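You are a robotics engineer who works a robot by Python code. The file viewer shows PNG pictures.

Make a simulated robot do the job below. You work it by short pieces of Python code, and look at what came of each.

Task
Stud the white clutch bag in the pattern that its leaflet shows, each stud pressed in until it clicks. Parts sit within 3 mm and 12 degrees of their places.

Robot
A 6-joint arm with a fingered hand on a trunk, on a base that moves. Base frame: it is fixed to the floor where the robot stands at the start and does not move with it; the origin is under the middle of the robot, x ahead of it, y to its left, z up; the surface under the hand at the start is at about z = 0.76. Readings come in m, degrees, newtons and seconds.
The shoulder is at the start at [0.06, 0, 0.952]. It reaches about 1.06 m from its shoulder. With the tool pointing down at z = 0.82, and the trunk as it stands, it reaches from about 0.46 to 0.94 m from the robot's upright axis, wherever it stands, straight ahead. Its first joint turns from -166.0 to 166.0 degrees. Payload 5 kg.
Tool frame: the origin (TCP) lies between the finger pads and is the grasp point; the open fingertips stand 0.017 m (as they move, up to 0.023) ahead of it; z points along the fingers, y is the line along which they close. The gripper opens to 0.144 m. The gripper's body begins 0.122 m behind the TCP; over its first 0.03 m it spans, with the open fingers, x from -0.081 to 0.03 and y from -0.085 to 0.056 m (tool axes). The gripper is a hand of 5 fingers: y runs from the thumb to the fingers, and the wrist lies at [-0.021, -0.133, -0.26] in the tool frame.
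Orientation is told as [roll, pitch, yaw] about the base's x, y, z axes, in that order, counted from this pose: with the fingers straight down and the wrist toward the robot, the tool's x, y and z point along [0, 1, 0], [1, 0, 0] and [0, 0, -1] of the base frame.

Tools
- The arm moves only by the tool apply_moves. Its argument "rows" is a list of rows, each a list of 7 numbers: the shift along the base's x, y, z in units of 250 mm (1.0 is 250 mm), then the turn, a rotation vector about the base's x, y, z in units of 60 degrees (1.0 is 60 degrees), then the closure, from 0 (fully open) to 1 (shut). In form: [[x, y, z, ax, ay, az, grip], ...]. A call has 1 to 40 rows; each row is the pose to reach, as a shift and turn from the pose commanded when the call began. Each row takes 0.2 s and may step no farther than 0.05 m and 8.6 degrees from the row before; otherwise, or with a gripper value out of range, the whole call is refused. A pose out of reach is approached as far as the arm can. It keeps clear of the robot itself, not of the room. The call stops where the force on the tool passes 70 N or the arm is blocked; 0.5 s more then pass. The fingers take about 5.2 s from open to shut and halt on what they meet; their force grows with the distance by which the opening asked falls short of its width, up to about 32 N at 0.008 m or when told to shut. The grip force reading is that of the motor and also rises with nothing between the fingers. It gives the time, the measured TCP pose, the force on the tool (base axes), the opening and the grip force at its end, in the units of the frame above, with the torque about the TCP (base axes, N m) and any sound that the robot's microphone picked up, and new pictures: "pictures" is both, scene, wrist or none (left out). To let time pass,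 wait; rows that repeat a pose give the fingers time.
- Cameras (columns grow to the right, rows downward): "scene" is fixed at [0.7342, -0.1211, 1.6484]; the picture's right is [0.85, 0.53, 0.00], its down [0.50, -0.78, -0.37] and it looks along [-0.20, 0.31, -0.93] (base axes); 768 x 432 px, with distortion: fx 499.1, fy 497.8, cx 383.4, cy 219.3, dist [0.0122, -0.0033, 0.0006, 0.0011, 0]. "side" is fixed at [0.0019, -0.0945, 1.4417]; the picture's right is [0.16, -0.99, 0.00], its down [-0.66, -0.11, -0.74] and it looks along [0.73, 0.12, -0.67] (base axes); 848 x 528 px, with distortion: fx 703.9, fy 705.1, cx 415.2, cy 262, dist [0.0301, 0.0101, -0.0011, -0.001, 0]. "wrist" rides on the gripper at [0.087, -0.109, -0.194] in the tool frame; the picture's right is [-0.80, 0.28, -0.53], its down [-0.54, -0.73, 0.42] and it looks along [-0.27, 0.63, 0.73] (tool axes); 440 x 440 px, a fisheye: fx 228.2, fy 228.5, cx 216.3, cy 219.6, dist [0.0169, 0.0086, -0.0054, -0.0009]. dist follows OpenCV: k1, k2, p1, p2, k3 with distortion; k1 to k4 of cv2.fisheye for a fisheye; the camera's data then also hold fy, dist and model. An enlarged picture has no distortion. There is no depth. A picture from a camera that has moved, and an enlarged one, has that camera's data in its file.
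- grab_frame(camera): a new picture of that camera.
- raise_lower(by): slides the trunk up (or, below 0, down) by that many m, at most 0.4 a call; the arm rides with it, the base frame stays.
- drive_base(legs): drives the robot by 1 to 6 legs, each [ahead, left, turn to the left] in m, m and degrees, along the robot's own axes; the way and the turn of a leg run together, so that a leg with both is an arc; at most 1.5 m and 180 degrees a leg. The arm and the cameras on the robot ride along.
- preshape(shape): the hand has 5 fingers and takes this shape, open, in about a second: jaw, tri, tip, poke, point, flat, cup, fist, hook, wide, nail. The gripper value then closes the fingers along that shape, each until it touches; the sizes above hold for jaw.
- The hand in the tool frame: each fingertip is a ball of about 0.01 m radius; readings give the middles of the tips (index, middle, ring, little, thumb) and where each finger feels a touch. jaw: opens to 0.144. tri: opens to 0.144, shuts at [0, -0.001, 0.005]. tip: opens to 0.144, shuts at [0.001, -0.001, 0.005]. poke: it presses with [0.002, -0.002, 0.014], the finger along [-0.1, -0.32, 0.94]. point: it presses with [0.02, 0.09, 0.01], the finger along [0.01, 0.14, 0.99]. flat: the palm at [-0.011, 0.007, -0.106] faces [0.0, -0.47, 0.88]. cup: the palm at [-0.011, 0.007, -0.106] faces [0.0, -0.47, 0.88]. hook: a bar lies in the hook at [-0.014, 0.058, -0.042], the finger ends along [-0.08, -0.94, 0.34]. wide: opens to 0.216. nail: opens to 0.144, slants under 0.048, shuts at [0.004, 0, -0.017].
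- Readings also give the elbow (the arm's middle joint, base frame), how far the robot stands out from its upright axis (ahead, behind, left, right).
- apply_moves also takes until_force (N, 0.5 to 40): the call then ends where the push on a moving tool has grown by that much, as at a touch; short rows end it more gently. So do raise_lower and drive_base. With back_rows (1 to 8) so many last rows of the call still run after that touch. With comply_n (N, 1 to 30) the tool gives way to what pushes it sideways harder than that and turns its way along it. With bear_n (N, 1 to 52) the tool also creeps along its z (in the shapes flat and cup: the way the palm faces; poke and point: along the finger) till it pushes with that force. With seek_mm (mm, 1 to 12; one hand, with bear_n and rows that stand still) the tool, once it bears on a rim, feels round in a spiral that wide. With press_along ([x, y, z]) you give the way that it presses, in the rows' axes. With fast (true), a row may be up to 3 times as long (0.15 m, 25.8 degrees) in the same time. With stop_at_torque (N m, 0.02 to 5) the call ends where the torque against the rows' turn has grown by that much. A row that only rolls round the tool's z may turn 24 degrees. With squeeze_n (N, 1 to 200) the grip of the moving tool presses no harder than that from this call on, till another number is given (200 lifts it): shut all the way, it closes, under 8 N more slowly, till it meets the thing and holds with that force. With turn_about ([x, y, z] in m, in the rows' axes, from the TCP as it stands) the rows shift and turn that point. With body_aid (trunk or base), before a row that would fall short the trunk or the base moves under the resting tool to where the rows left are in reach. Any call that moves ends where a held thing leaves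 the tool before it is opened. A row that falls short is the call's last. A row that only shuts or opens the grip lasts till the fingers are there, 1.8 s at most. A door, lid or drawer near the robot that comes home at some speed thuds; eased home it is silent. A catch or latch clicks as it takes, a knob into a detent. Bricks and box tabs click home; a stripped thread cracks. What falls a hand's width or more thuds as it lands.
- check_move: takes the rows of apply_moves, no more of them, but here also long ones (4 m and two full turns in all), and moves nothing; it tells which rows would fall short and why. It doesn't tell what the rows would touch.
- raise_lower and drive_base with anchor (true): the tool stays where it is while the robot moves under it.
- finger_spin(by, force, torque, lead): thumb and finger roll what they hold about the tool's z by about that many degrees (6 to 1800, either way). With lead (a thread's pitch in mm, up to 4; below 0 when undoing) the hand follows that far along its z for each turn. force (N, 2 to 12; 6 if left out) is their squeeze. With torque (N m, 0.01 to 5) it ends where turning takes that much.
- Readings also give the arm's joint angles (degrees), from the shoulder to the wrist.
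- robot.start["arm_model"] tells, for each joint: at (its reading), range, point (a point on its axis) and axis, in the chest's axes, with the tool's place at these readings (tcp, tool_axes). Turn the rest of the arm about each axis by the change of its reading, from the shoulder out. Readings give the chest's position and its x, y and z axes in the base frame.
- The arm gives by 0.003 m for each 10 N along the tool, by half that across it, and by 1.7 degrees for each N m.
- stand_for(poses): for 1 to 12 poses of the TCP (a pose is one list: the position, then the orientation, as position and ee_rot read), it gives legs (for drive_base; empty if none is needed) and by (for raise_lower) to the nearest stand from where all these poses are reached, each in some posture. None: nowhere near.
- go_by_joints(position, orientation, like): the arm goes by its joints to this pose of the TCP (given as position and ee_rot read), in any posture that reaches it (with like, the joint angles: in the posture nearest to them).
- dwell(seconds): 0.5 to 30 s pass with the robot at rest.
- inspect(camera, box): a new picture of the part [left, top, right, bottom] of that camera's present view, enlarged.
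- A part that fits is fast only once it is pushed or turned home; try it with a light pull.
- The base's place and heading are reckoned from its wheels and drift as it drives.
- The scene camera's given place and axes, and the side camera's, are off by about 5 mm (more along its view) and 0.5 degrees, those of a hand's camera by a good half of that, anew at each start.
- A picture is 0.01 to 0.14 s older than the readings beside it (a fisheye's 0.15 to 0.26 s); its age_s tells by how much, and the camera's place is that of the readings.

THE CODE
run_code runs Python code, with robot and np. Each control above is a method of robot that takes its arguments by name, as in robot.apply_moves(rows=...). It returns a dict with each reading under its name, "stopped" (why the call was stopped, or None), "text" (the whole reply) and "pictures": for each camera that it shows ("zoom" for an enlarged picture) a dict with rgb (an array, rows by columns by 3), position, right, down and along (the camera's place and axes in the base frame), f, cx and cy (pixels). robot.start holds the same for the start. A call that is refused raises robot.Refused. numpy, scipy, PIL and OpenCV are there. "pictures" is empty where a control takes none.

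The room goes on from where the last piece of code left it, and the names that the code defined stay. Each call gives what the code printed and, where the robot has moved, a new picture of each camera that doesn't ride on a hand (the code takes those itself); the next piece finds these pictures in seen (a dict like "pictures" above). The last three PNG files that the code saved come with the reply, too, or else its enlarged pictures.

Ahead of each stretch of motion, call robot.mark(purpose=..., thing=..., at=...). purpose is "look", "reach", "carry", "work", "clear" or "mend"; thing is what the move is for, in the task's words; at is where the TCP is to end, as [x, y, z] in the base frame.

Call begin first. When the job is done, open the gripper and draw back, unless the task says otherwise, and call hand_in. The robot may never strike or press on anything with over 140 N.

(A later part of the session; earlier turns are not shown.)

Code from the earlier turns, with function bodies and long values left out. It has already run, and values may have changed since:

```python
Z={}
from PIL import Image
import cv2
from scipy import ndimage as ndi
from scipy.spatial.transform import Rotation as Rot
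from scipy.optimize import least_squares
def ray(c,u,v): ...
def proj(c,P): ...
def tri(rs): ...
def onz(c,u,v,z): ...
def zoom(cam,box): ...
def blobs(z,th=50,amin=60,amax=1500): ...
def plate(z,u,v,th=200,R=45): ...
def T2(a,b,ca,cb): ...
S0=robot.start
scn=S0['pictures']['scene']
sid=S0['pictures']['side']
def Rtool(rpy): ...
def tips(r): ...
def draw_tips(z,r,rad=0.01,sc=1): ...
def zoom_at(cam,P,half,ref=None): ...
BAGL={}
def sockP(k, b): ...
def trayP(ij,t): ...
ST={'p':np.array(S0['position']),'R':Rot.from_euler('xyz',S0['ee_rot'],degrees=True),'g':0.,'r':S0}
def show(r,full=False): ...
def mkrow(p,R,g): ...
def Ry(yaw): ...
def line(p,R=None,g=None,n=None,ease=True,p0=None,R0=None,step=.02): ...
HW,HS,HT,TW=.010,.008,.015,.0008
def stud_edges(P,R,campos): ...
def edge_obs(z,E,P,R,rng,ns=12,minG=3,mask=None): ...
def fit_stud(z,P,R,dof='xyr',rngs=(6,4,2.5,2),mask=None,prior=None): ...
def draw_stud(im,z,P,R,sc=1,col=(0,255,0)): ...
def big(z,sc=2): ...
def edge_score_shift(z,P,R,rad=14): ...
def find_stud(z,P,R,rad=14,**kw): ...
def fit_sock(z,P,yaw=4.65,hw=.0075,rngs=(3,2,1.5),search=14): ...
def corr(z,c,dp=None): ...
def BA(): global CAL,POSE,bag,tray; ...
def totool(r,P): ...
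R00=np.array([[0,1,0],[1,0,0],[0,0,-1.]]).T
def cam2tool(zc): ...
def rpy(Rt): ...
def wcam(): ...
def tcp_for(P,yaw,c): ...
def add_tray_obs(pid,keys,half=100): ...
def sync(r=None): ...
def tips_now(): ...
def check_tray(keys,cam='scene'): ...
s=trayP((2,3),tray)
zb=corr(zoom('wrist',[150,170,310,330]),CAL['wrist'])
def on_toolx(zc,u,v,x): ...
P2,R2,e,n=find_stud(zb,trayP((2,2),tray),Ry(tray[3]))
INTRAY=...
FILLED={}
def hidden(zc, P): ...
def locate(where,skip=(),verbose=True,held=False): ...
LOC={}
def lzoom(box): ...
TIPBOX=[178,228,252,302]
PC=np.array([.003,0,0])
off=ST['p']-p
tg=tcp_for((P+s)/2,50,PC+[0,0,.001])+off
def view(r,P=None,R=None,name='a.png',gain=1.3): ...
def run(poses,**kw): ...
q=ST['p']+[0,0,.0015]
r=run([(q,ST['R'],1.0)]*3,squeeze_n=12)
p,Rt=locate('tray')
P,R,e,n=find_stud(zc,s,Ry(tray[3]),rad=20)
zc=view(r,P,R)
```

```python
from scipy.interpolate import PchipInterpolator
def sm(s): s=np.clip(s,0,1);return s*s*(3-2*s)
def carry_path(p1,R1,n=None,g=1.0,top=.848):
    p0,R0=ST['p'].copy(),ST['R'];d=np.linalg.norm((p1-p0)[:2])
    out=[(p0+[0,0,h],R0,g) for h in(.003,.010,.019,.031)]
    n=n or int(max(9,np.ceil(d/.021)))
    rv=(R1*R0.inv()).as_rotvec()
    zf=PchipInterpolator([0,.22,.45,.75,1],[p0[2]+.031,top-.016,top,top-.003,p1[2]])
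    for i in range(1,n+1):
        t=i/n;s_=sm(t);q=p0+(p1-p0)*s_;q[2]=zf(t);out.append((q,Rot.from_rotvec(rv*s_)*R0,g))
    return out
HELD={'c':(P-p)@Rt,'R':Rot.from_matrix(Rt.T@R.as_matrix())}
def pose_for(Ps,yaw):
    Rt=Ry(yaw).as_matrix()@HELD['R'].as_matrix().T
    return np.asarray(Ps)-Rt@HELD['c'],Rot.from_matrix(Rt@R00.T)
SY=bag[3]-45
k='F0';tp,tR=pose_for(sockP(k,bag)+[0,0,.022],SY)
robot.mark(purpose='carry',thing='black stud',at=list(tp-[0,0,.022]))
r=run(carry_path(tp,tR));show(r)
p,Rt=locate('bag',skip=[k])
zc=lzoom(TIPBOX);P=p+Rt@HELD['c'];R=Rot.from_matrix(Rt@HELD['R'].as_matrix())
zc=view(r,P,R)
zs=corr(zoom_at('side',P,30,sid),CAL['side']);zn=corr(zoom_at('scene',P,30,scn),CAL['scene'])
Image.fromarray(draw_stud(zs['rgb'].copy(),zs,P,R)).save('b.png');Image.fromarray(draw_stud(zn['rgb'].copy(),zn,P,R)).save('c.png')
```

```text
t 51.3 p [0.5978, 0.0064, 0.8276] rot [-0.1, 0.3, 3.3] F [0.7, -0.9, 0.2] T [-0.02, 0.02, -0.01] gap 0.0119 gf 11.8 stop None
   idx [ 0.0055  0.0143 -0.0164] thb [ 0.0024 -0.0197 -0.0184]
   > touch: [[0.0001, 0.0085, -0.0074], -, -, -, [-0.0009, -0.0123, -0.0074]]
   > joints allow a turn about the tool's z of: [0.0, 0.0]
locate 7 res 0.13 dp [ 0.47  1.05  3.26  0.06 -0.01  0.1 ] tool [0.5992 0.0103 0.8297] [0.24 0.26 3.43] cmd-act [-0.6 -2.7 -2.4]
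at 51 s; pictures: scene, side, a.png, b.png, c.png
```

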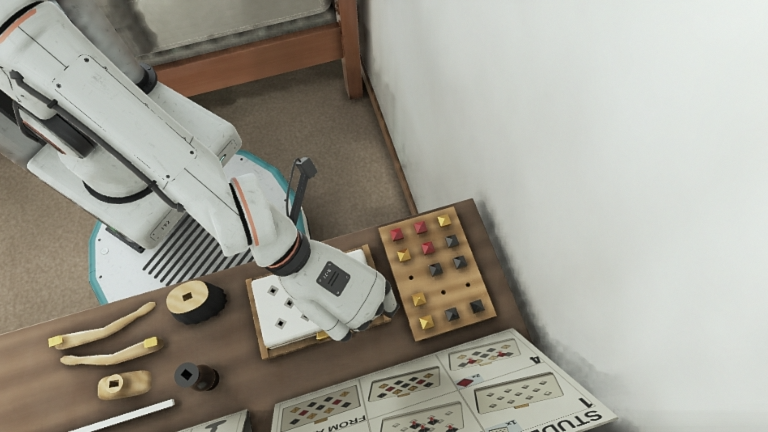

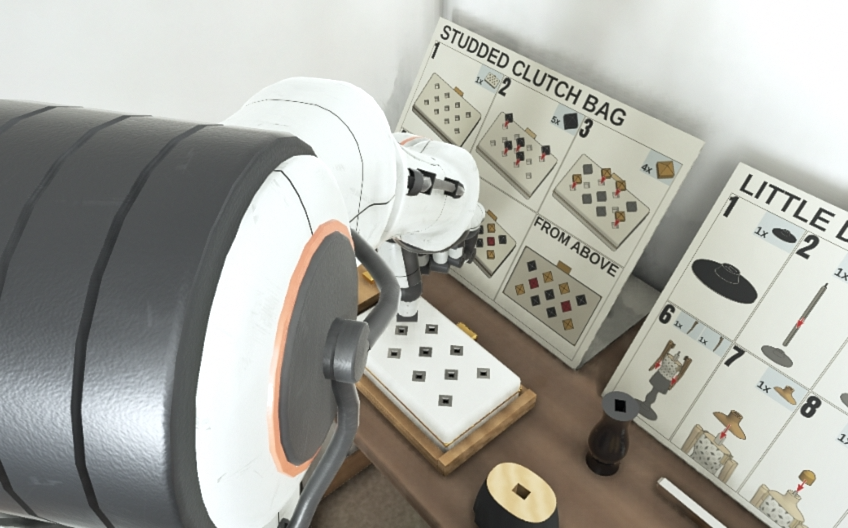

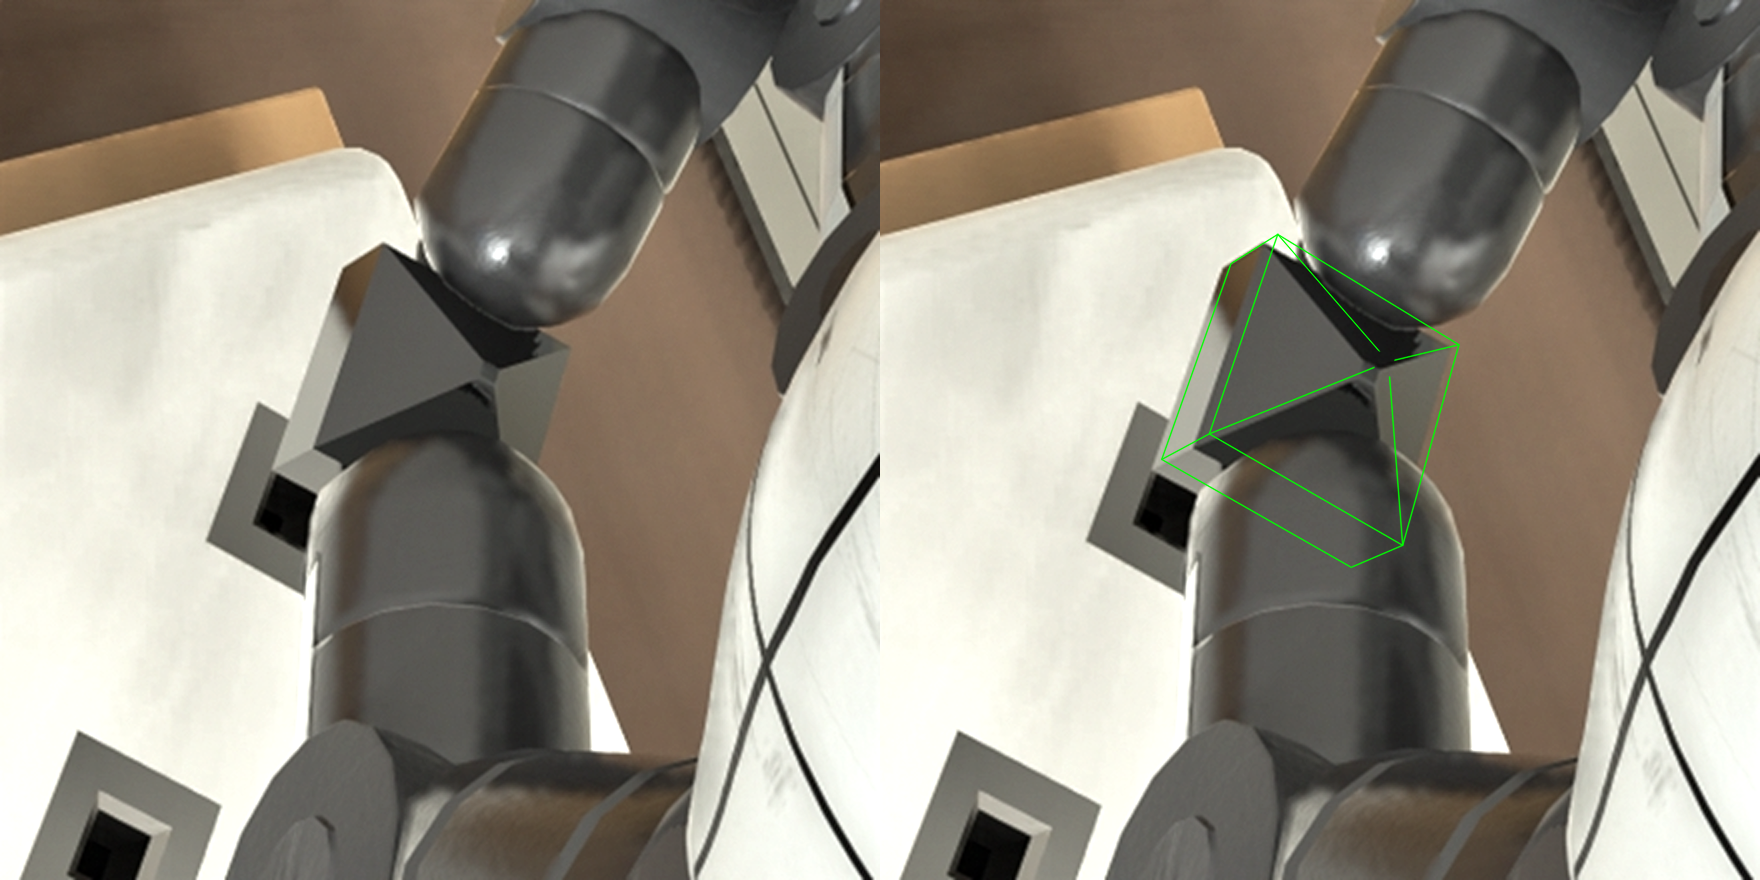

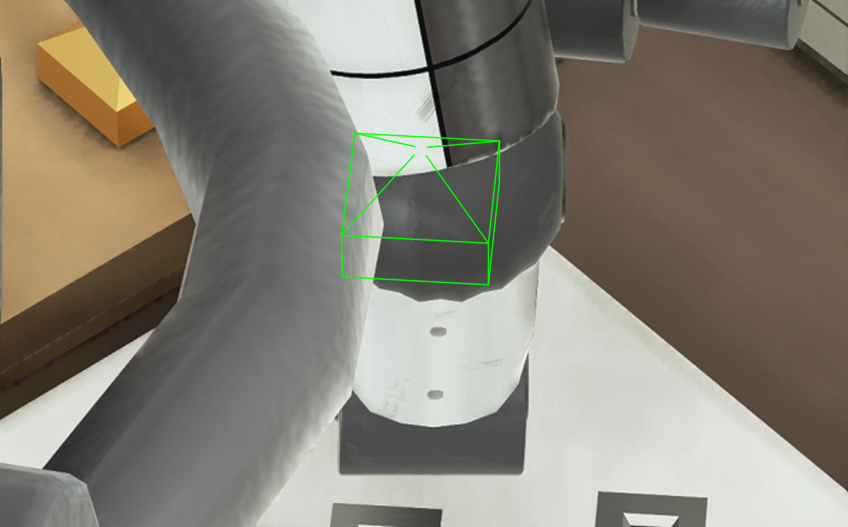

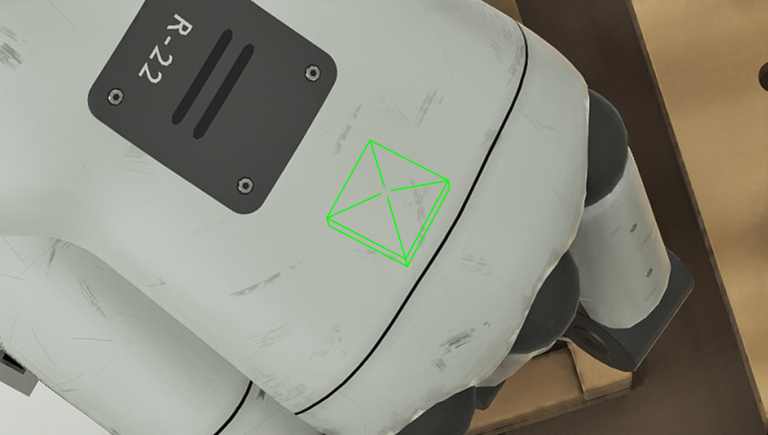

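```python
print(r['joint angles'],r['elbow'],r['chest position'])
def dims_fit():
    global HW,HS,HT,TW
    items=[(corr(Z['s1'],CAL['side']),k) for k in[(0,3),(0,4)]]+[(corr(Z['s2'],CAL['scene']),k) for k in[(0,3),(0,4),(1,4),(2,4)]]+[(corr(Z['w1_t2'],CAL['wrist'],POSE[1]),(2,3))]
    D=[]
    for zc,k in items:
        P,R,e,n=find_stud(zc,trayP(k,tray),Ry(tray[3]),rad=8);L,Q,N,W=edge_obs(zc,stud_edges(P,R,zc['position']),P,R,2.5);D.append((zc,P,R,L,Q,N,W))
    def res(x):
        o=[]
        for i,(zc,P,R,L,Q,N,W) in enumerate(D):
            t=np.clip((L[:,2]-HS)/(HT-HS),0,1);w0=HW+(TW-HW)*t;w1=x[0]+(x[3]-x[0])*t
            L2=np.c_[L[:,:2]*(w1/1000/w0)[:,None],np.interp(L[:,2],[0,HS,HT],[0,x[1]/1000,x[2]/1000])]
            o.append(W*((proj(zc,P+R.apply(L2))+x[4+2*i:6+2*i]-Q)*N).sum(1))
        return np.concatenate(o)
    f=least_squares(res,np.r_[np.array([HW,HS,HT,TW])*1000,np.zeros(2*len(D))],loss='cauchy',f_scale=.4);print(f.x[:4],np.median(abs(f.fun)))
dims_fit()
def finger_mask(zc):
    m=np.zeros((440,440),np.uint8)
    cv2.fillPoly(m,[(np.array([[305,495],[340,455],[385,428],[440,420],[510,432],[560,475],[600,560],[600,880],[290,880]])/2).astype(np.int32)],1)
    cv2.circle(m,(266,110),59,1,-1)
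    return m>0
def fit_held(zc,P0,R0,sig=(1.5,1.5,1.5,5,5,5),rad=14):
    mask=finger_mask(zc)
    sh,_=edge_score_shift(zc,P0,R0,rad);c=P0+[0,0,HS];o,d=ray(zc,*(proj(zc,c)+sh));P=o+d*np.linalg.norm(c-o)-[0,0,HS];R=R0
    x=np.r_[(P-P0)*1000,0,0,0]
    def ap(x): 
        Rr=Rot.from_rotvec(x[3:],degrees=True)*R0;h=np.array([0,0,.006]);return P0+x[:3]/1000+R0.apply(h)-Rr.apply(h),Rr
    for rng in(5,3.5,2.5,2,1.5):
        P,R=ap(x);L,Q,N,W=edge_obs(zc,stud_edges(P,R,zc['position']),P,R,rng,ns=20,minG=2,mask=mask)
        def res(x):
            p_,r_=ap(x);e=W*((proj(zc,p_+r_.apply(L))-Q)*N).sum(1);c_=max(.35,rng/5)
            return np.r_[np.sign(e)*np.sqrt(np.log1p((e/c_)**2))*c_/.45,x/np.array(sig)]
        f=least_squares(res,x);x=f.x
    P,R=ap(x);C=np.sqrt(np.diag(np.linalg.inv(f.jac.T@f.jac)))
    return P,R,np.median(abs(f.fun[:-6]))*.45,len(L),C
for i in range(3):
    p,Rt=locate('bag',skip=[k]);zc=lzoom(TIPBOX)
    P,R,e,n,C=fit_held(zc,p+Rt@HELD['c'],Rot.from_matrix(Rt@HELD['R'].as_matrix()))
    print((P-p)@Rt,R.as_euler('xyz',degrees=True),e,n,C,'rel',(P-sockP(k,bag))*1000)
zc=view(r,P,R);print((tips_now()-p)@Rt)
```

```text
[3.0, 2.6, 0.0, 124.2, 7.8, 19.6, -22.3] [0.1164, -0.005, 1.3026] [0.0003, 0.0005, 0.9527]
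[ 10.0391   7.5546  41.0702 -33.9031] 0.0866566089990027
locate 7 res 0.11 dp [ 0.46  1.04  3.27  0.07 -0.01  0.1 ] tool [0.5992 0.0103 0.8297] [0.24 0.26 3.42] cmd-act [-0.6 -2.7 -2.4]
[ 0.0033 -0.0008 -0.0065] [-2.1362 -2.9918  6.022 ] 0.17681588405278775 124 [0.1821 0.1074 0.2918 0.1714 0.2597 0.0916] rel [ 0.1013  2.9068 23.859 ]
locate 7 res 0.12 dp [ 0.46  1.04  3.27  0.07 -0.01  0.1 ] tool [0.5992 0.0103 0.8297] [0.24 0.26 3.43] cmd-act [-0.6 -2.7 -2.4]
[ 0.0033 -0.0008 -0.0064] [-2.11   -3.0642  6.0765] 0.19499552156133332 125 [0.1766 0.1045 0.2835 0.1704 0.2584 0.0909] rel [ 0.1526  2.8988 23.8104]
locate 7 res 0.13 dp [ 0.47  1.04  3.27  0.07 -0.    0.11] tool [0.5992 0.0103 0.8297] [0.24 0.26 3.43] cmd-act [-0.6 -2.7 -2.4]
[ 0.0033 -0.0009 -0.0065] [-2.1284 -2.9477  6.0227] 0.165522393110151 125 [0.1798 0.1063 0.2888 0.1718 0.2587 0.0867] rel [ 0.0828  2.9166 23.8758]
[[ 0.002   0.0138 -0.0143]
 [-0.0147 -0.0045 -0.0813]
 [-0.0384 -0.009  -0.0914]
 [-0.0554 -0.01   -0.0985]
 [ 0.0001 -0.0213 -0.0162]]
at 51 s; pictures: scene, side, a.png
```

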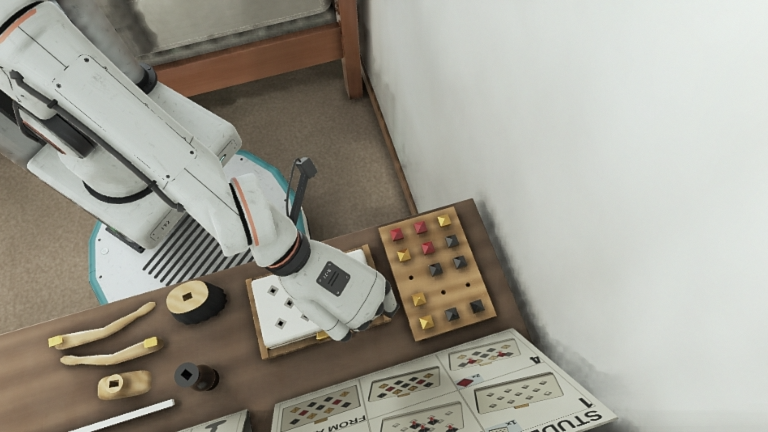

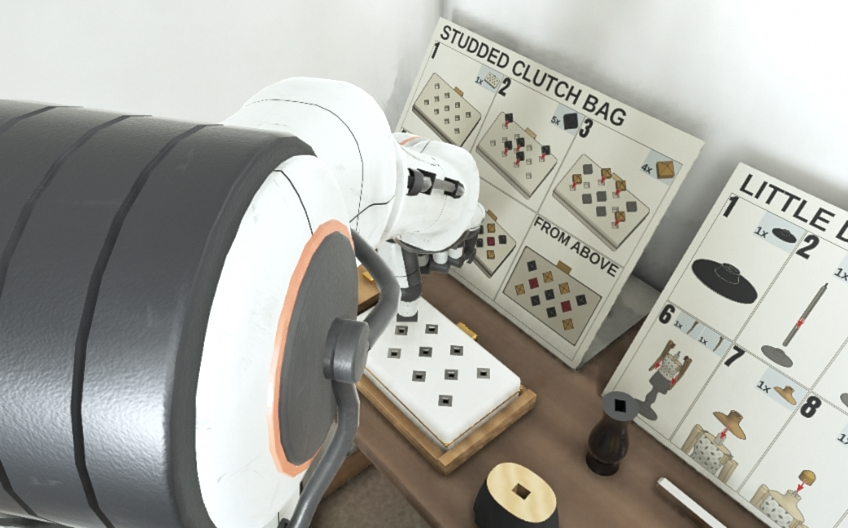

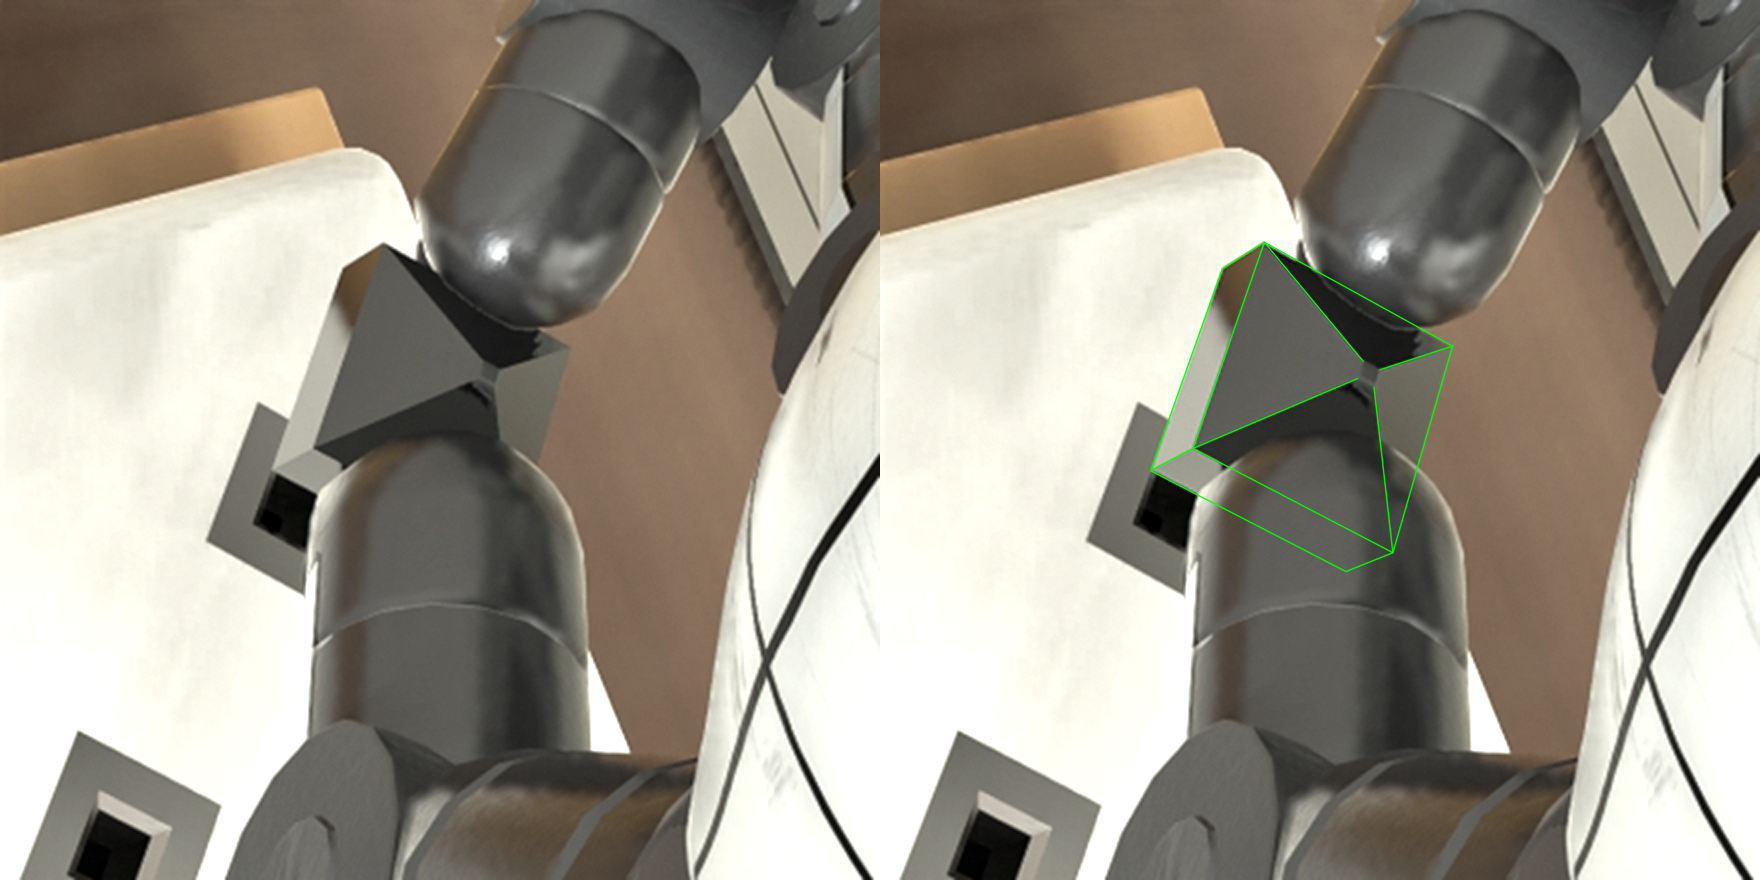

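```python
HB=.00045;HT=.01505
_se=stud_edges
def stud_edges(P,R,campos):
    return [tuple(np.array([v[0],v[1],max(v[2],HB)]) for v in e) for e in _se(P,R,campos)]
for i in range(2):
    zc=lzoom(TIPBOX)
    P,R,e,n,C=fit_held(zc,p+Rt@HELD['c'],Rot.from_matrix(Rt@HELD['R'].as_matrix()))
    print((P-p)@Rt,R.as_euler('xyz',degrees=True),e,n,C,'rel',(P-sockP(k,bag))*1000)
# the same fit on a stud that stands on the tray
zc0=corr(Z['w1_t2'],CAL['wrist'],POSE[1]);Pq,Rq,e,n=find_stud(zc0,trayP((2,3),tray),Ry(tray[3]),rad=8,dof='xyzabr');print((Pq-trayP((2,3),tray))*1000,Rq.as_euler('xyz',degrees=True),e,n)
AM=S0['arm_model']
def fk(q):
    p=np.array(AM['tcp']);R=np.array(AM['tool_axes']).T
    for j in reversed(range(7)):
        a=np.array(AM['axis'][j])
        if not a.any():continue
        M=Rot.from_rotvec(a/np.linalg.norm(a)*(q[j]-AM['at'][j]),degrees=True).as_matrix();o=np.array(AM['point'][j]);p=o+M@(p-o);R=M@R
    return p,R
def ik(P,yaw,q0,dz=0):
    Rd=Rtool([0,0,yaw])
    def res(q):
        p,R=fk(q);return np.r_[(p+[0.0005,.0006,.9527+dz]-P)*1000,Rot.from_matrix(R@Rd.T).as_rotvec(degrees=True)*5,(q-q0)*1e-3]
    f=least_squares(res,q0);return f.x,np.abs(f.fun[:6]).max()
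q0=np.array(r['joint angles'])
for kk in BAGL:
    print(kk,*[(np.round(ik(sockP(kk,bag),yw,q0)[0]),round(ik(sockP(kk,bag),yw,q0)[1],1)) for yw in(4.5,94.5)])
for kk in [(0,0),(2,0),(0,4)]: print(kk,np.round(ik(trayP(kk,tray),49.5,q0)[0]))
```

```text
[ 0.0037 -0.0013 -0.0069] [-1.516 -2.277  5.945] 0.07002516212055712 126 [0.1725 0.1004 0.2719 0.1558 0.2597 0.0856] rel [-0.4014  3.2388 24.3416]
[ 0.0037 -0.0013 -0.0069] [-1.5617 -2.3417  5.9824] 0.024846621449445917 126 [0.1717 0.0997 0.2693 0.1539 0.2614 0.0846] rel [-0.3803  3.2329 24.3428]
[-0.5563 -0.3187  1.2055] [ 0.2514  0.1122 49.4609] 0.01718848086195722 134
F0 (array([  3.,   4.,   0., 125.,  14.,  17., -28.]), np.float64(0.0)) (array([  12.,   29.,    0.,   91.,   10.,   90., -147.]), np.float64(0.0))
N0 (array([ -3.,  -2.,  -0., 133.,   1.,  15., -10.]), np.float64(0.0)) (array([   9.,   22.,    0.,  102.,   14.,   84., -145.]), np.float64(0.0))
F1 (array([  8.,   1.,   0., 129.,  25.,  18., -43.]), np.float64(0.0)) (array([  16.,   26.,    0.,   95.,    8.,   91., -152.]), np.float64(0.0))
N1 (array([  3.,  -7.,   0., 137.,  15.,  16., -29.]), np.float64(0.0)) (array([  13.,   19.,   -0.,  106.,   12.,   86., -150.]), np.float64(0.0))
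F2 (array([ 14.,  -3.,  -0., 133.,  33.,  21., -58.]), np.float64(0.0)) (array([  20.,   24.,   -0.,   99.,    7.,   92., -156.]), np.float64(0.0))
N2 (array([  9., -11.,  -0., 141.,  27.,  18., -47.]), np.float64(0.0)) (array([  18.,   16.,   -0.,  110.,   10.,   87., -154.]), np.float64(0.0))
F3 (array([ 21.,  -5.,  -0., 136.,  39.,  24., -70.]), np.float64(0.0)) (array([  25.,   22.,    0.,  102.,    4.,   94., -160.]), np.float64(0.0))
N3 (array([ 17., -15.,   0., 144.,  35.,  23., -62.]), np.float64(0.0)) (array([  23.,   14.,   -0.,  113.,    7.,   89., -159.]), np.float64(0.0))
M0 (array([  3.,  -1.,   0., 131.,  15.,  16., -28.]), np.float64(0.0)) (array([  13.,   24.,   -0.,   99.,   11.,   88., -148.]), np.float64(0.0))
M1 (array([  9.,  -5.,   0., 135.,  27.,  18., -45.]), np.float64(0.0)) (array([  17.,   21.,   -0.,  103.,    9.,   89., -153.]), np.float64(0.0))
M2 (array([ 15.,  -8.,  -0., 139.,  35.,  21., -60.]), np.float64(0.0)) (array([  21.,   19.,   -0.,  106.,    7.,   91., -157.]), np.float64(0.0))
(0, 0) [ -5.  15.   0. 118.  45.  36. -98.]
(2, 0) [-12.  24.   0. 104.  39.  34. -84.]
(0, 4) [   7.   33.   -0.   91.   33.   51. -100.]
at 51 s; pictures: 128_zoom.png, 129_zoom.png
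```

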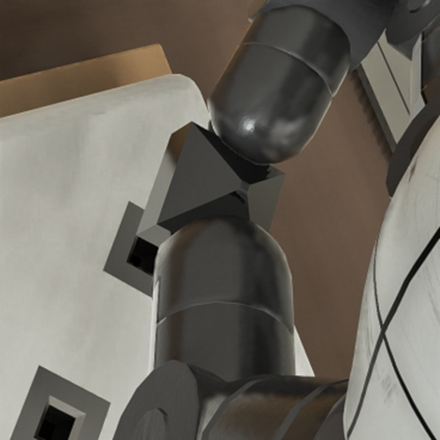

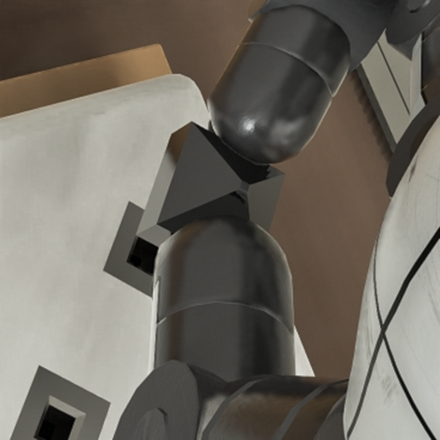

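```python
def lin(z): z['_blur']=ndi.gaussian_filter(z['rgb'].astype(float),(.7,.7,0));z.pop('_g',None);return z
for key,pid,kk in [('w1_t2',1,(2,3)),('w1_tip',1,(2,3)),('w1_tip',1,(2,2))]:
    zc0=lin(corr(Z[key],CAL['wrist'],POSE[pid]));Pq,Rq,e,n=find_stud(zc0,trayP(kk,tray),Ry(tray[3]),rad=8,dof='xyzabr');print((Pq-trayP(kk,tray))*1000,Rq.as_euler('xyz',degrees=True),e,n)
def measure(k,verbose=True,sig=(1.5,1.5,.5,5,5,5)):
    p,Rt=locate('bag',skip=[k],verbose=verbose);zc=lin(lzoom(TIPBOX))
    P,R,e,n,C=fit_held(zc,p+Rt@HELD['c'],Rot.from_matrix(Rt@HELD['R'].as_matrix()),sig=sig)
    print('held',(P-p)@Rt*1000,'rpy',np.round(R.as_euler('xyz',degrees=True),1),round(e,2),n,'rel mm',np.round((P-sockP(k,bag))*1000,2))
    HELD.update(c=(P-p)@Rt,R=Rot.from_matrix(Rt.T@R.as_matrix()),P=P,Rw=R,e=e,n=n)
    return P,R
def resync():
    ST['p']=LOC['p'].copy();ST['R']=Rot.from_matrix(LOC['Rt']@R00.T)
P,R=measure(k);resync()
tp,tR=pose_for(sockP(k,bag)+[0,0,.015],SY)
r=run(line(tp,tR,n=3));show(r)
P,R=measure(k);zc=view(r,P,R)
```

```text
[-0.639 -0.336  1.389] [ 0.1971  0.0404 49.471 ] 0.010454409399514853 134
[-0.5864 -0.0859  1.1251] [ 0.5213  0.0968 49.5808] 0.014397706417608753 124
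[-0.178  -0.1822  0.7087] [-0.0808  0.0313 49.4135] 0.0564221387961924 123
locate 7 res 0.13 dp [ 0.47  1.06  3.24  0.06 -0.01  0.1 ] tool [0.5992 0.0103 0.8297] [0.23 0.26 3.42] cmd-act [-0.6 -2.7 -2.4]
held [ 3.6788 -1.3492 -6.9942] rpy [-1.6 -2.3  5.9] 0.01 126 rel mm [-0.43  3.25 24.39]
t 52.2 p [0.5967, 0.005, 0.8196] rot [1.3, 2.5, 2.0] F [-0.1, 0.4, -0.1] T [0.0, 0.0, -0.02] gap 0.0119 gf 11.8 stop None
   idx [ 0.0055  0.0143 -0.0164] thb [ 0.0024 -0.0197 -0.0184]
   > touch: [[0.0003, 0.008, -0.0075], -, -, -, [-0.0016, -0.012, -0.0081]]
   > joints allow a turn about the tool's z of: [0.0, 0.0]
locate 7 res 0.13 dp [-0.05  2.29  1.62 -0.02 -0.11 -0.15] tool [0.5977 0.0063 0.8202] [1.41 2.35 1.99] cmd-act [ 1.6  0.8 -0.1]
held [ 3.6779 -1.3113 -6.9274] rpy [-0.2 -0.3  4.5] 0.01 124 rel mm [-1.57 -0.76 14.96]
at 52 s; pictures: scene, side, a.png
```

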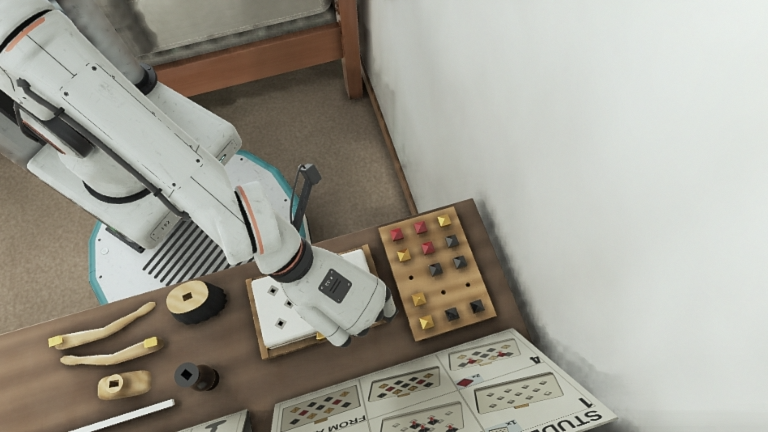

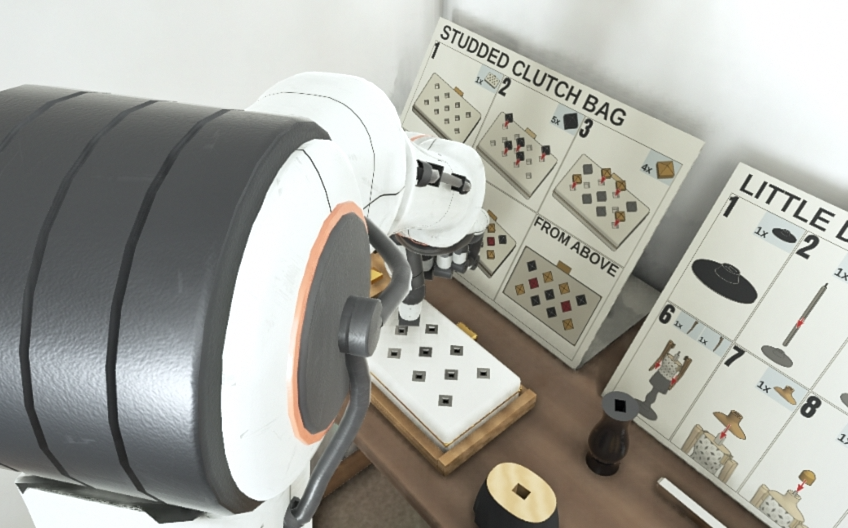

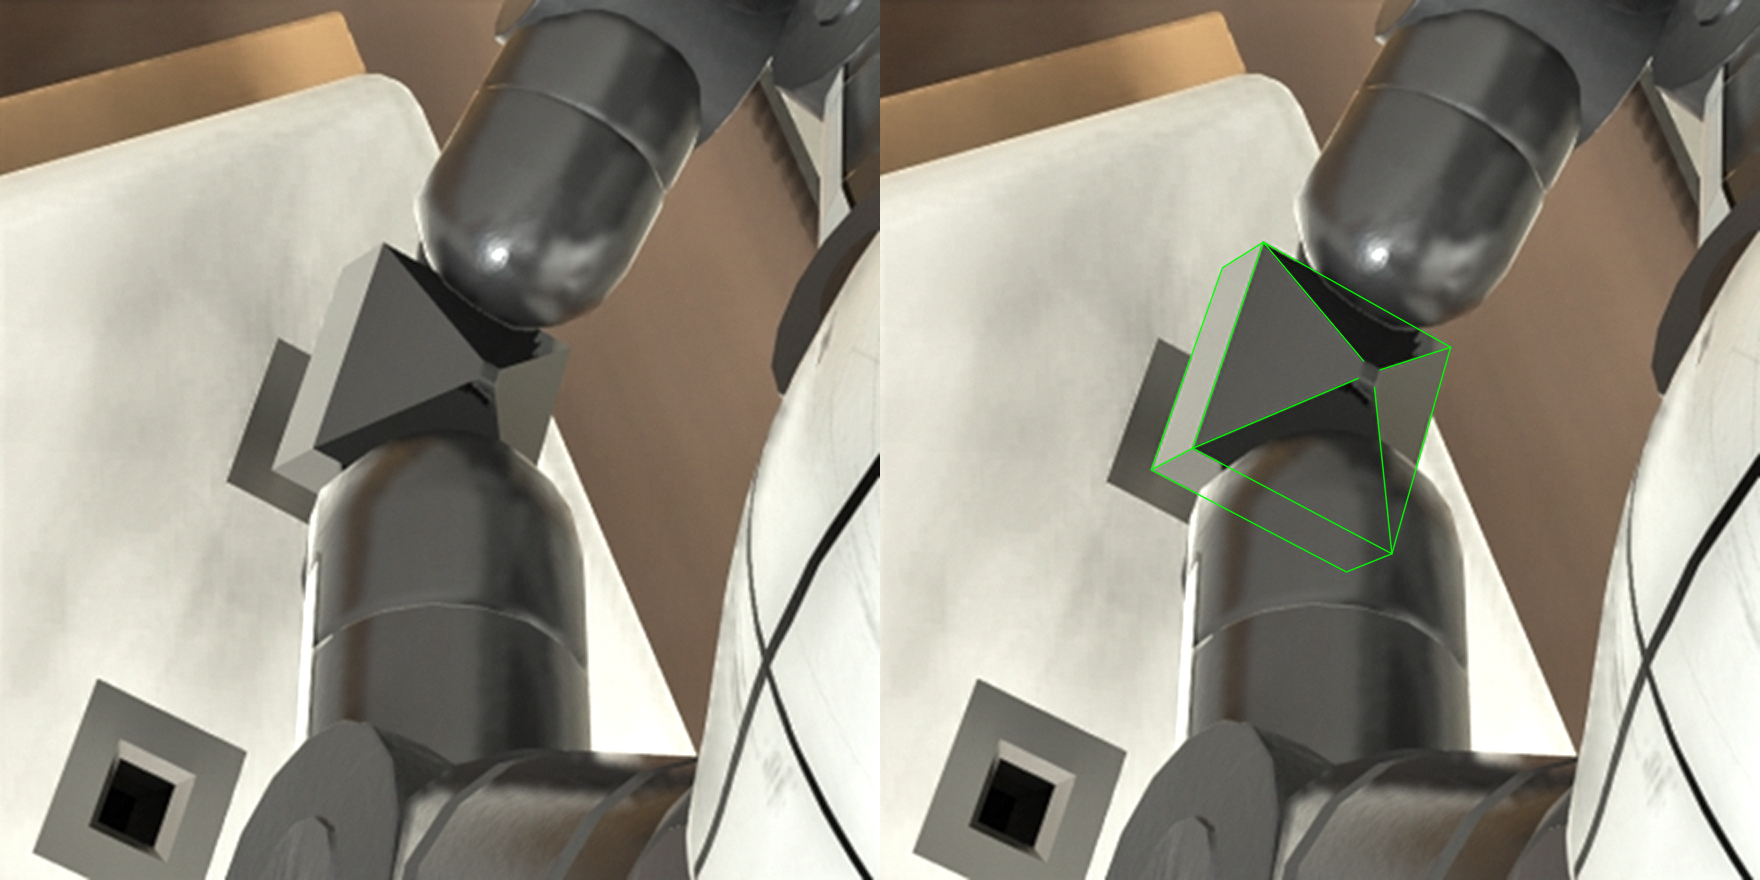

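```python
HW=.01006
P,R=measure(k,sig=(1.5,1.5,1,5,5,5));resync()
tp,tR=pose_for(sockP(k,bag)+[0,0,.013],SY);tR=ST['R']
robot.mark(purpose='work',thing='black stud',at=list(tp-[0,0,.013]))
path=line(tp,tR,n=2)+line(tp-[0,0,.015],tR,p0=tp,n=15,ease=False)
r=run(path,until_force=3);show(r)
P,R=measure(k);zc=view(r,P,R)
```

```text
locate 7 res 0.14 dp [-0.05  2.34  1.63 -0.03 -0.11 -0.15] tool [0.5977 0.0064 0.8202] [1.4  2.35 1.99] cmd-act [ 1.6  0.8 -0.1]
held [ 3.6779 -1.3113 -6.9274] rpy [-0.2 -0.3  4.5] 0.22 123 rel mm [-1.58 -0.73 14.98]
t 54.5 p [0.6, 0.0056, 0.8106] rot [1.2, 2.5, 2.2] F [-1.3, 1.3, 2.1] T [0.02, -0.02, 0.04] gap 0.0122 gf 12.5 stop stopped in row 9: the force on the tool changed by as much as was asked; the commanded pose now lies on the row's line, as far along as the tool got
   idx [ 0.0055  0.0143 -0.0164] thb [ 0.0042 -0.0193 -0.0177]
   > touch: [[-0.0002, 0.0075, -0.0086], -, -, -, [-0.0013, -0.0119, -0.008]]
   > joints allow a turn about the tool's z of: [0.0, 0.0]
   > stopped in row 9: the force on the tool changed by as much as was asked; the commanded pose now lies on the row's line, as far along as the tool got
locate 6 res 0.1 dp [-0.01 -0.32 -0.59 -0.1   0.02  0.07] tool [0.5993 0.0063 0.8111] [1.41 2.5  2.18] cmd-act [-0.1  0.9 -0.5]
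held [ 3.6224 -0.6262 -6.5067] rpy [1.3 0.1 1.9] 0.01 126 rel mm [ 0.69 -0.86  5.34]
at 55 s; pictures: scene, side, a.png
```

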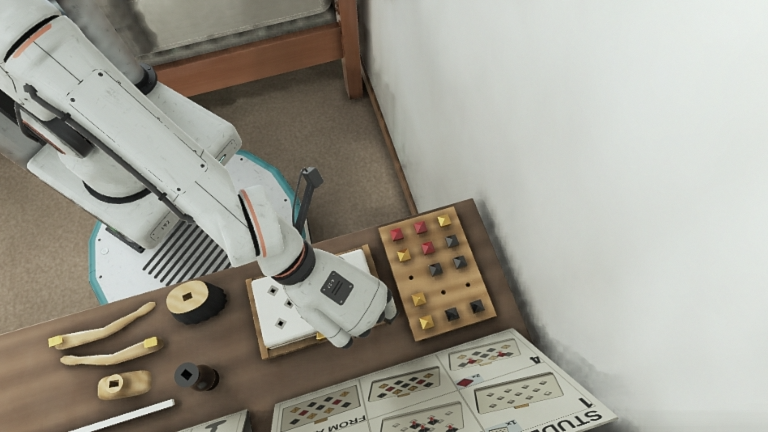

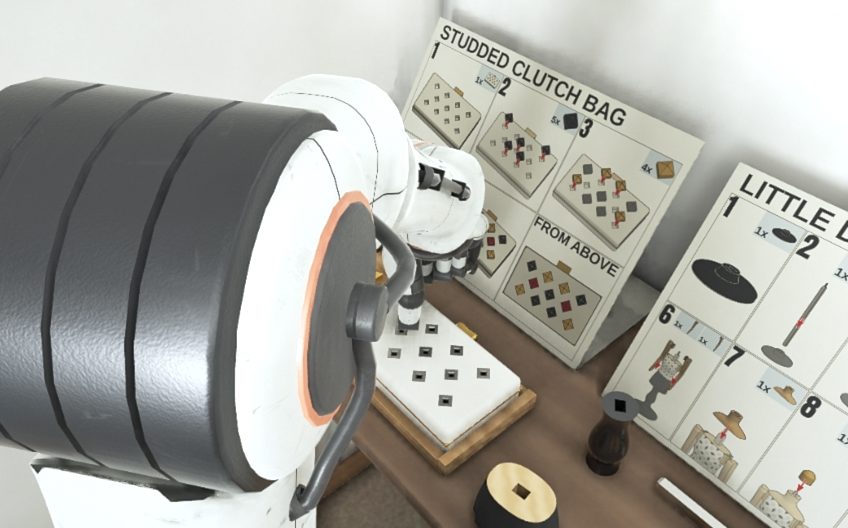

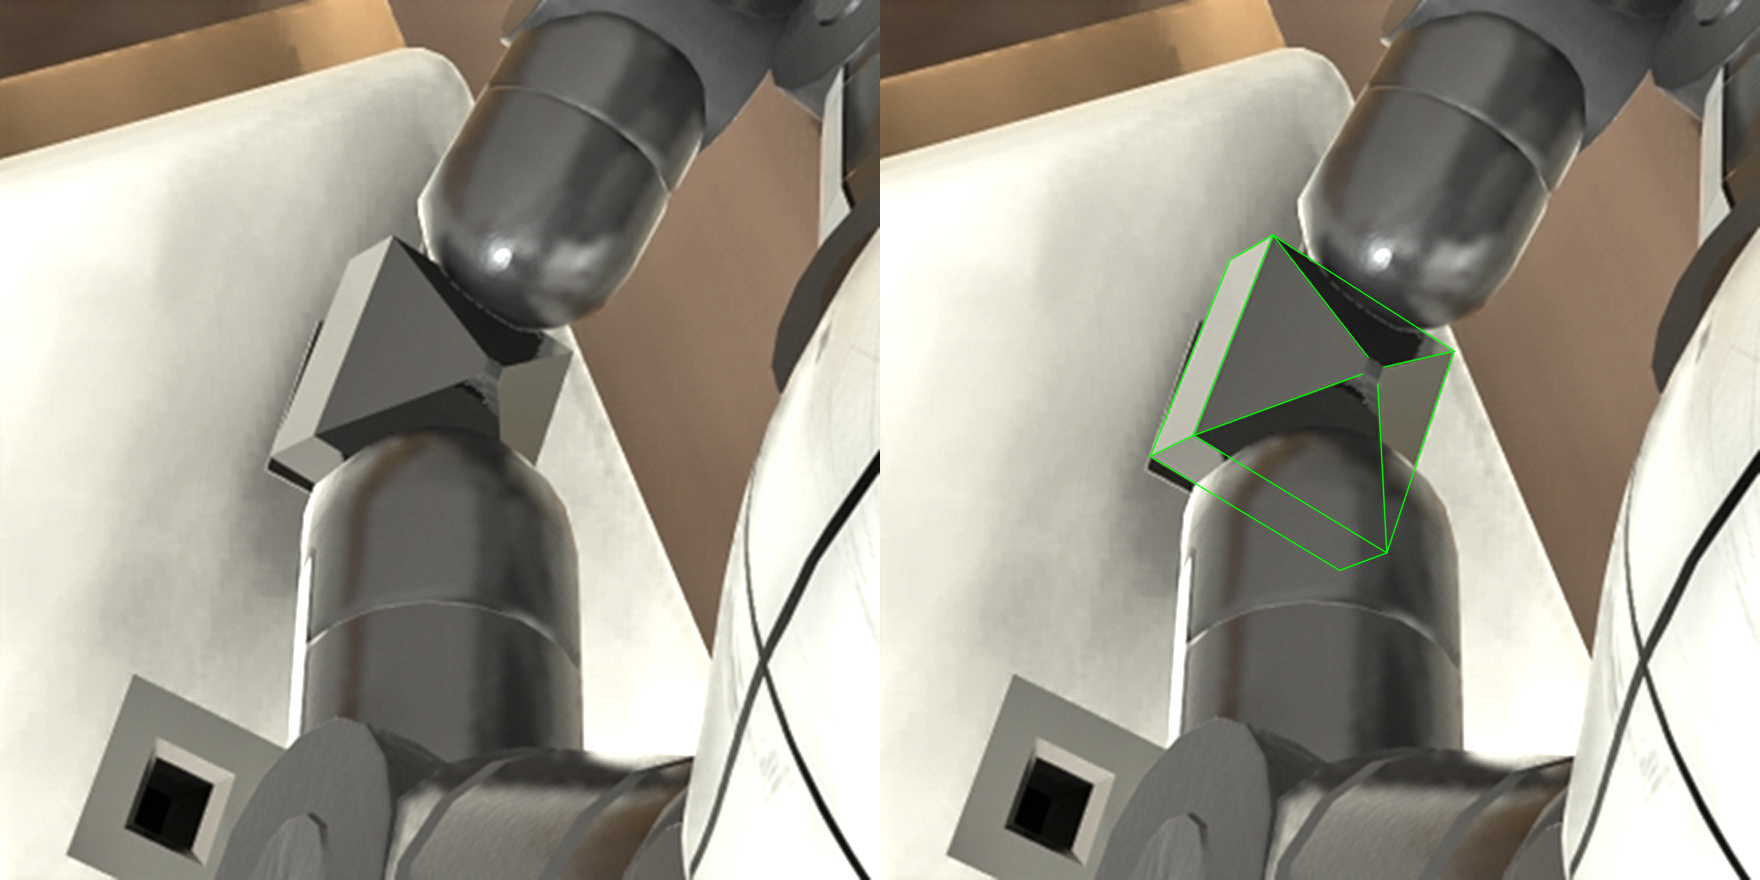

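```python
def edge_obs(z,E,P,R,rng,ns=12,minG=3,mask=None):
    if '_blur' not in z: z['_blur']=ndi.gaussian_filter(z['rgb'].astype(float),(.7,.7,0))
    im=z['_blur'];L=[];Q=[];N=[];W=[]
    ts=np.arange(-rng-1,rng+1.01,.25);H,Wd=im.shape[:2]
    for a,b in E:
        ua,ub=proj(z,P+R.apply(a)),proj(z,P+R.apply(b));d=ub-ua;ln=np.linalg.norm(d)
        if ln<5: continue
        n=np.array([-d[1],d[0]])/ln
        for s in np.linspace(.15,.85,max(2,min(ns,int(ln/3)))):
            l=a+(b-a)*s;u=proj(z,P+R.apply(l))
            if not(rng+2<u[0]<Wd-rng-2 and rng+2<u[1]<H-rng-2):continue
            if mask is not None and mask[int(u[1]),int(u[0])]:continue
            pts=u+ts[None,:,None]*n+np.array([-1,0,1])[:,None,None]*d/ln
            pr=np.stack([ndi.map_coordinates(im[...,c],[pts[...,1],pts[...,0]],order=1).mean(0) for c in range(3)],1)
            g=np.linalg.norm(pr[8:]-pr[:-8],axis=1)/2;t=ts[4:-4]
            k=(g*np.exp(-.5*(t/(rng*.9))**2)).argmax()
            while 0<k<len(g)-1 and max(g[k-1],g[k+1])>g[k]: k+=1 if g[k+1]>g[k-1] else -1
            if g[k]<minG or k in(0,len(g)-1):continue
            m=min(3,k,len(g)-1-k);c=np.polyfit(t[k-m:k+m+1]-t[k],g[k-m:k+m+1],2)
            tt=t[k]+(np.clip(-c[1]/2/c[0],-.4,.4) if c[0]<0 else 0)
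            L.append(l);Q.append(u+tt*n);N.append(n);W.append(min(1,g[k]/10))
    return map(np.array,(L,Q,N,W))
for HW in(.010,.01006):
  for key,pid,kk in [('w1_t2',1,(2,3)),('w1_tip',1,(2,3)),('w1_tip',1,(2,2))]:
    zc0=lin(corr(Z[key],CAL['wrist'],POSE[pid]));Pq,Rq,e,n=find_stud(zc0,trayP(kk,tray),Ry(tray[3]),rad=8,dof='xyzabr');print(HW,(Pq-trayP(kk,tray))*1000,Rq.as_euler('xyz',degrees=True),e,n)
HW=.01004
P,R=measure(k,sig=(1.5,1.5,1,5,5,5));resync()
d=sockP(k,bag)-P;tp=ST['p']+[d[0]*1.2,d[1]*1.2,0];tR=Ry(1.5)*ST['R']
path=line(tp,tR,n=2)+line(tp-[0,0,.009],tR,p0=tp,n=9,ease=False)
r=run(path,until_force=6);show(r)
P,R=measure(k,sig=(1.5,1.5,1.5,5,5,5));zc=view(r,P,R)
```

```text
0.01 [-0.6357 -0.3464  1.3714] [ 0.1914  0.1132 49.4485] 0.06482517440415847 134
0.01 [-0.5701 -0.0861  1.0896] [ 0.4741  0.0852 49.5206] 0.0779605850143944 124
0.01 [-0.2015 -0.1886  0.763 ] [ 0.0148 -0.0053 49.4715] 0.08001787950098535 123
0.01006 [ 0.0926 -0.2133 -0.0318] [ 0.2796  0.2158 49.4503] 0.06366765222868906 134
0.01006 [ 0.1507  0.0466 -0.2982] [ 0.5596  0.1837 49.5233] 0.07871457270873417 124
0.01006 [ 0.3659  0.0912 -0.6542] [ 0.0508  0.0964 49.4718] 0.08398053290730279 123
locate 5 res 0.1 dp [-0.02 -0.28 -0.55 -0.1   0.02  0.04] tool [0.5993 0.0063 0.8111] [1.41 2.49 2.15] cmd-act [-0.   0.9 -0.5]
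held [ 3.6224 -0.6262 -6.5067] rpy [1.3 0.1 1.9] 0.09 127 rel mm [ 0.68 -0.86  5.4 ]
t 57.5 p [0.5996, 0.0055, 0.8055] rot [1.2, 2.7, 3.2] F [0.4, 0.9, -0.9] T [0.01, 0.01, -0.02] gap 0.0128 gf 11.8 stop stopped in row 11: the force on the tool changed by as much as was asked; the commanded pose now lies on the row's line, as far along as the tool got
   idx [ 0.0055  0.0143 -0.0164] thb [ 0.0042 -0.0193 -0.0177]
   > touch: [[-0.0012, 0.0065, -0.0095], -, -, -, [-0.001, -0.0114, -0.0067]]
   > joints allow a turn about the tool's z of: [0.0, 0.0]
   > heard: snap
   > stopped in row 11: the force on the tool changed by as much as was asked; the commanded pose now lies on the row's line, as far along as the tool got
locate 5 res 0.07 dp [ 0.45  1.37  0.54 -0.01 -0.01 -0.06] tool [0.5987 0.0068 0.8059] [1.25 2.52 3.2 ] cmd-act [-0.2  0.5 -0.4]
held [ 3.798  -0.7745 -6.78  ] rpy [ 0.  -0.2  2.4] 0.04 125 rel mm [-0.1  -0.13  0.46]
at 58 s; pictures: scene, side, a.png
```

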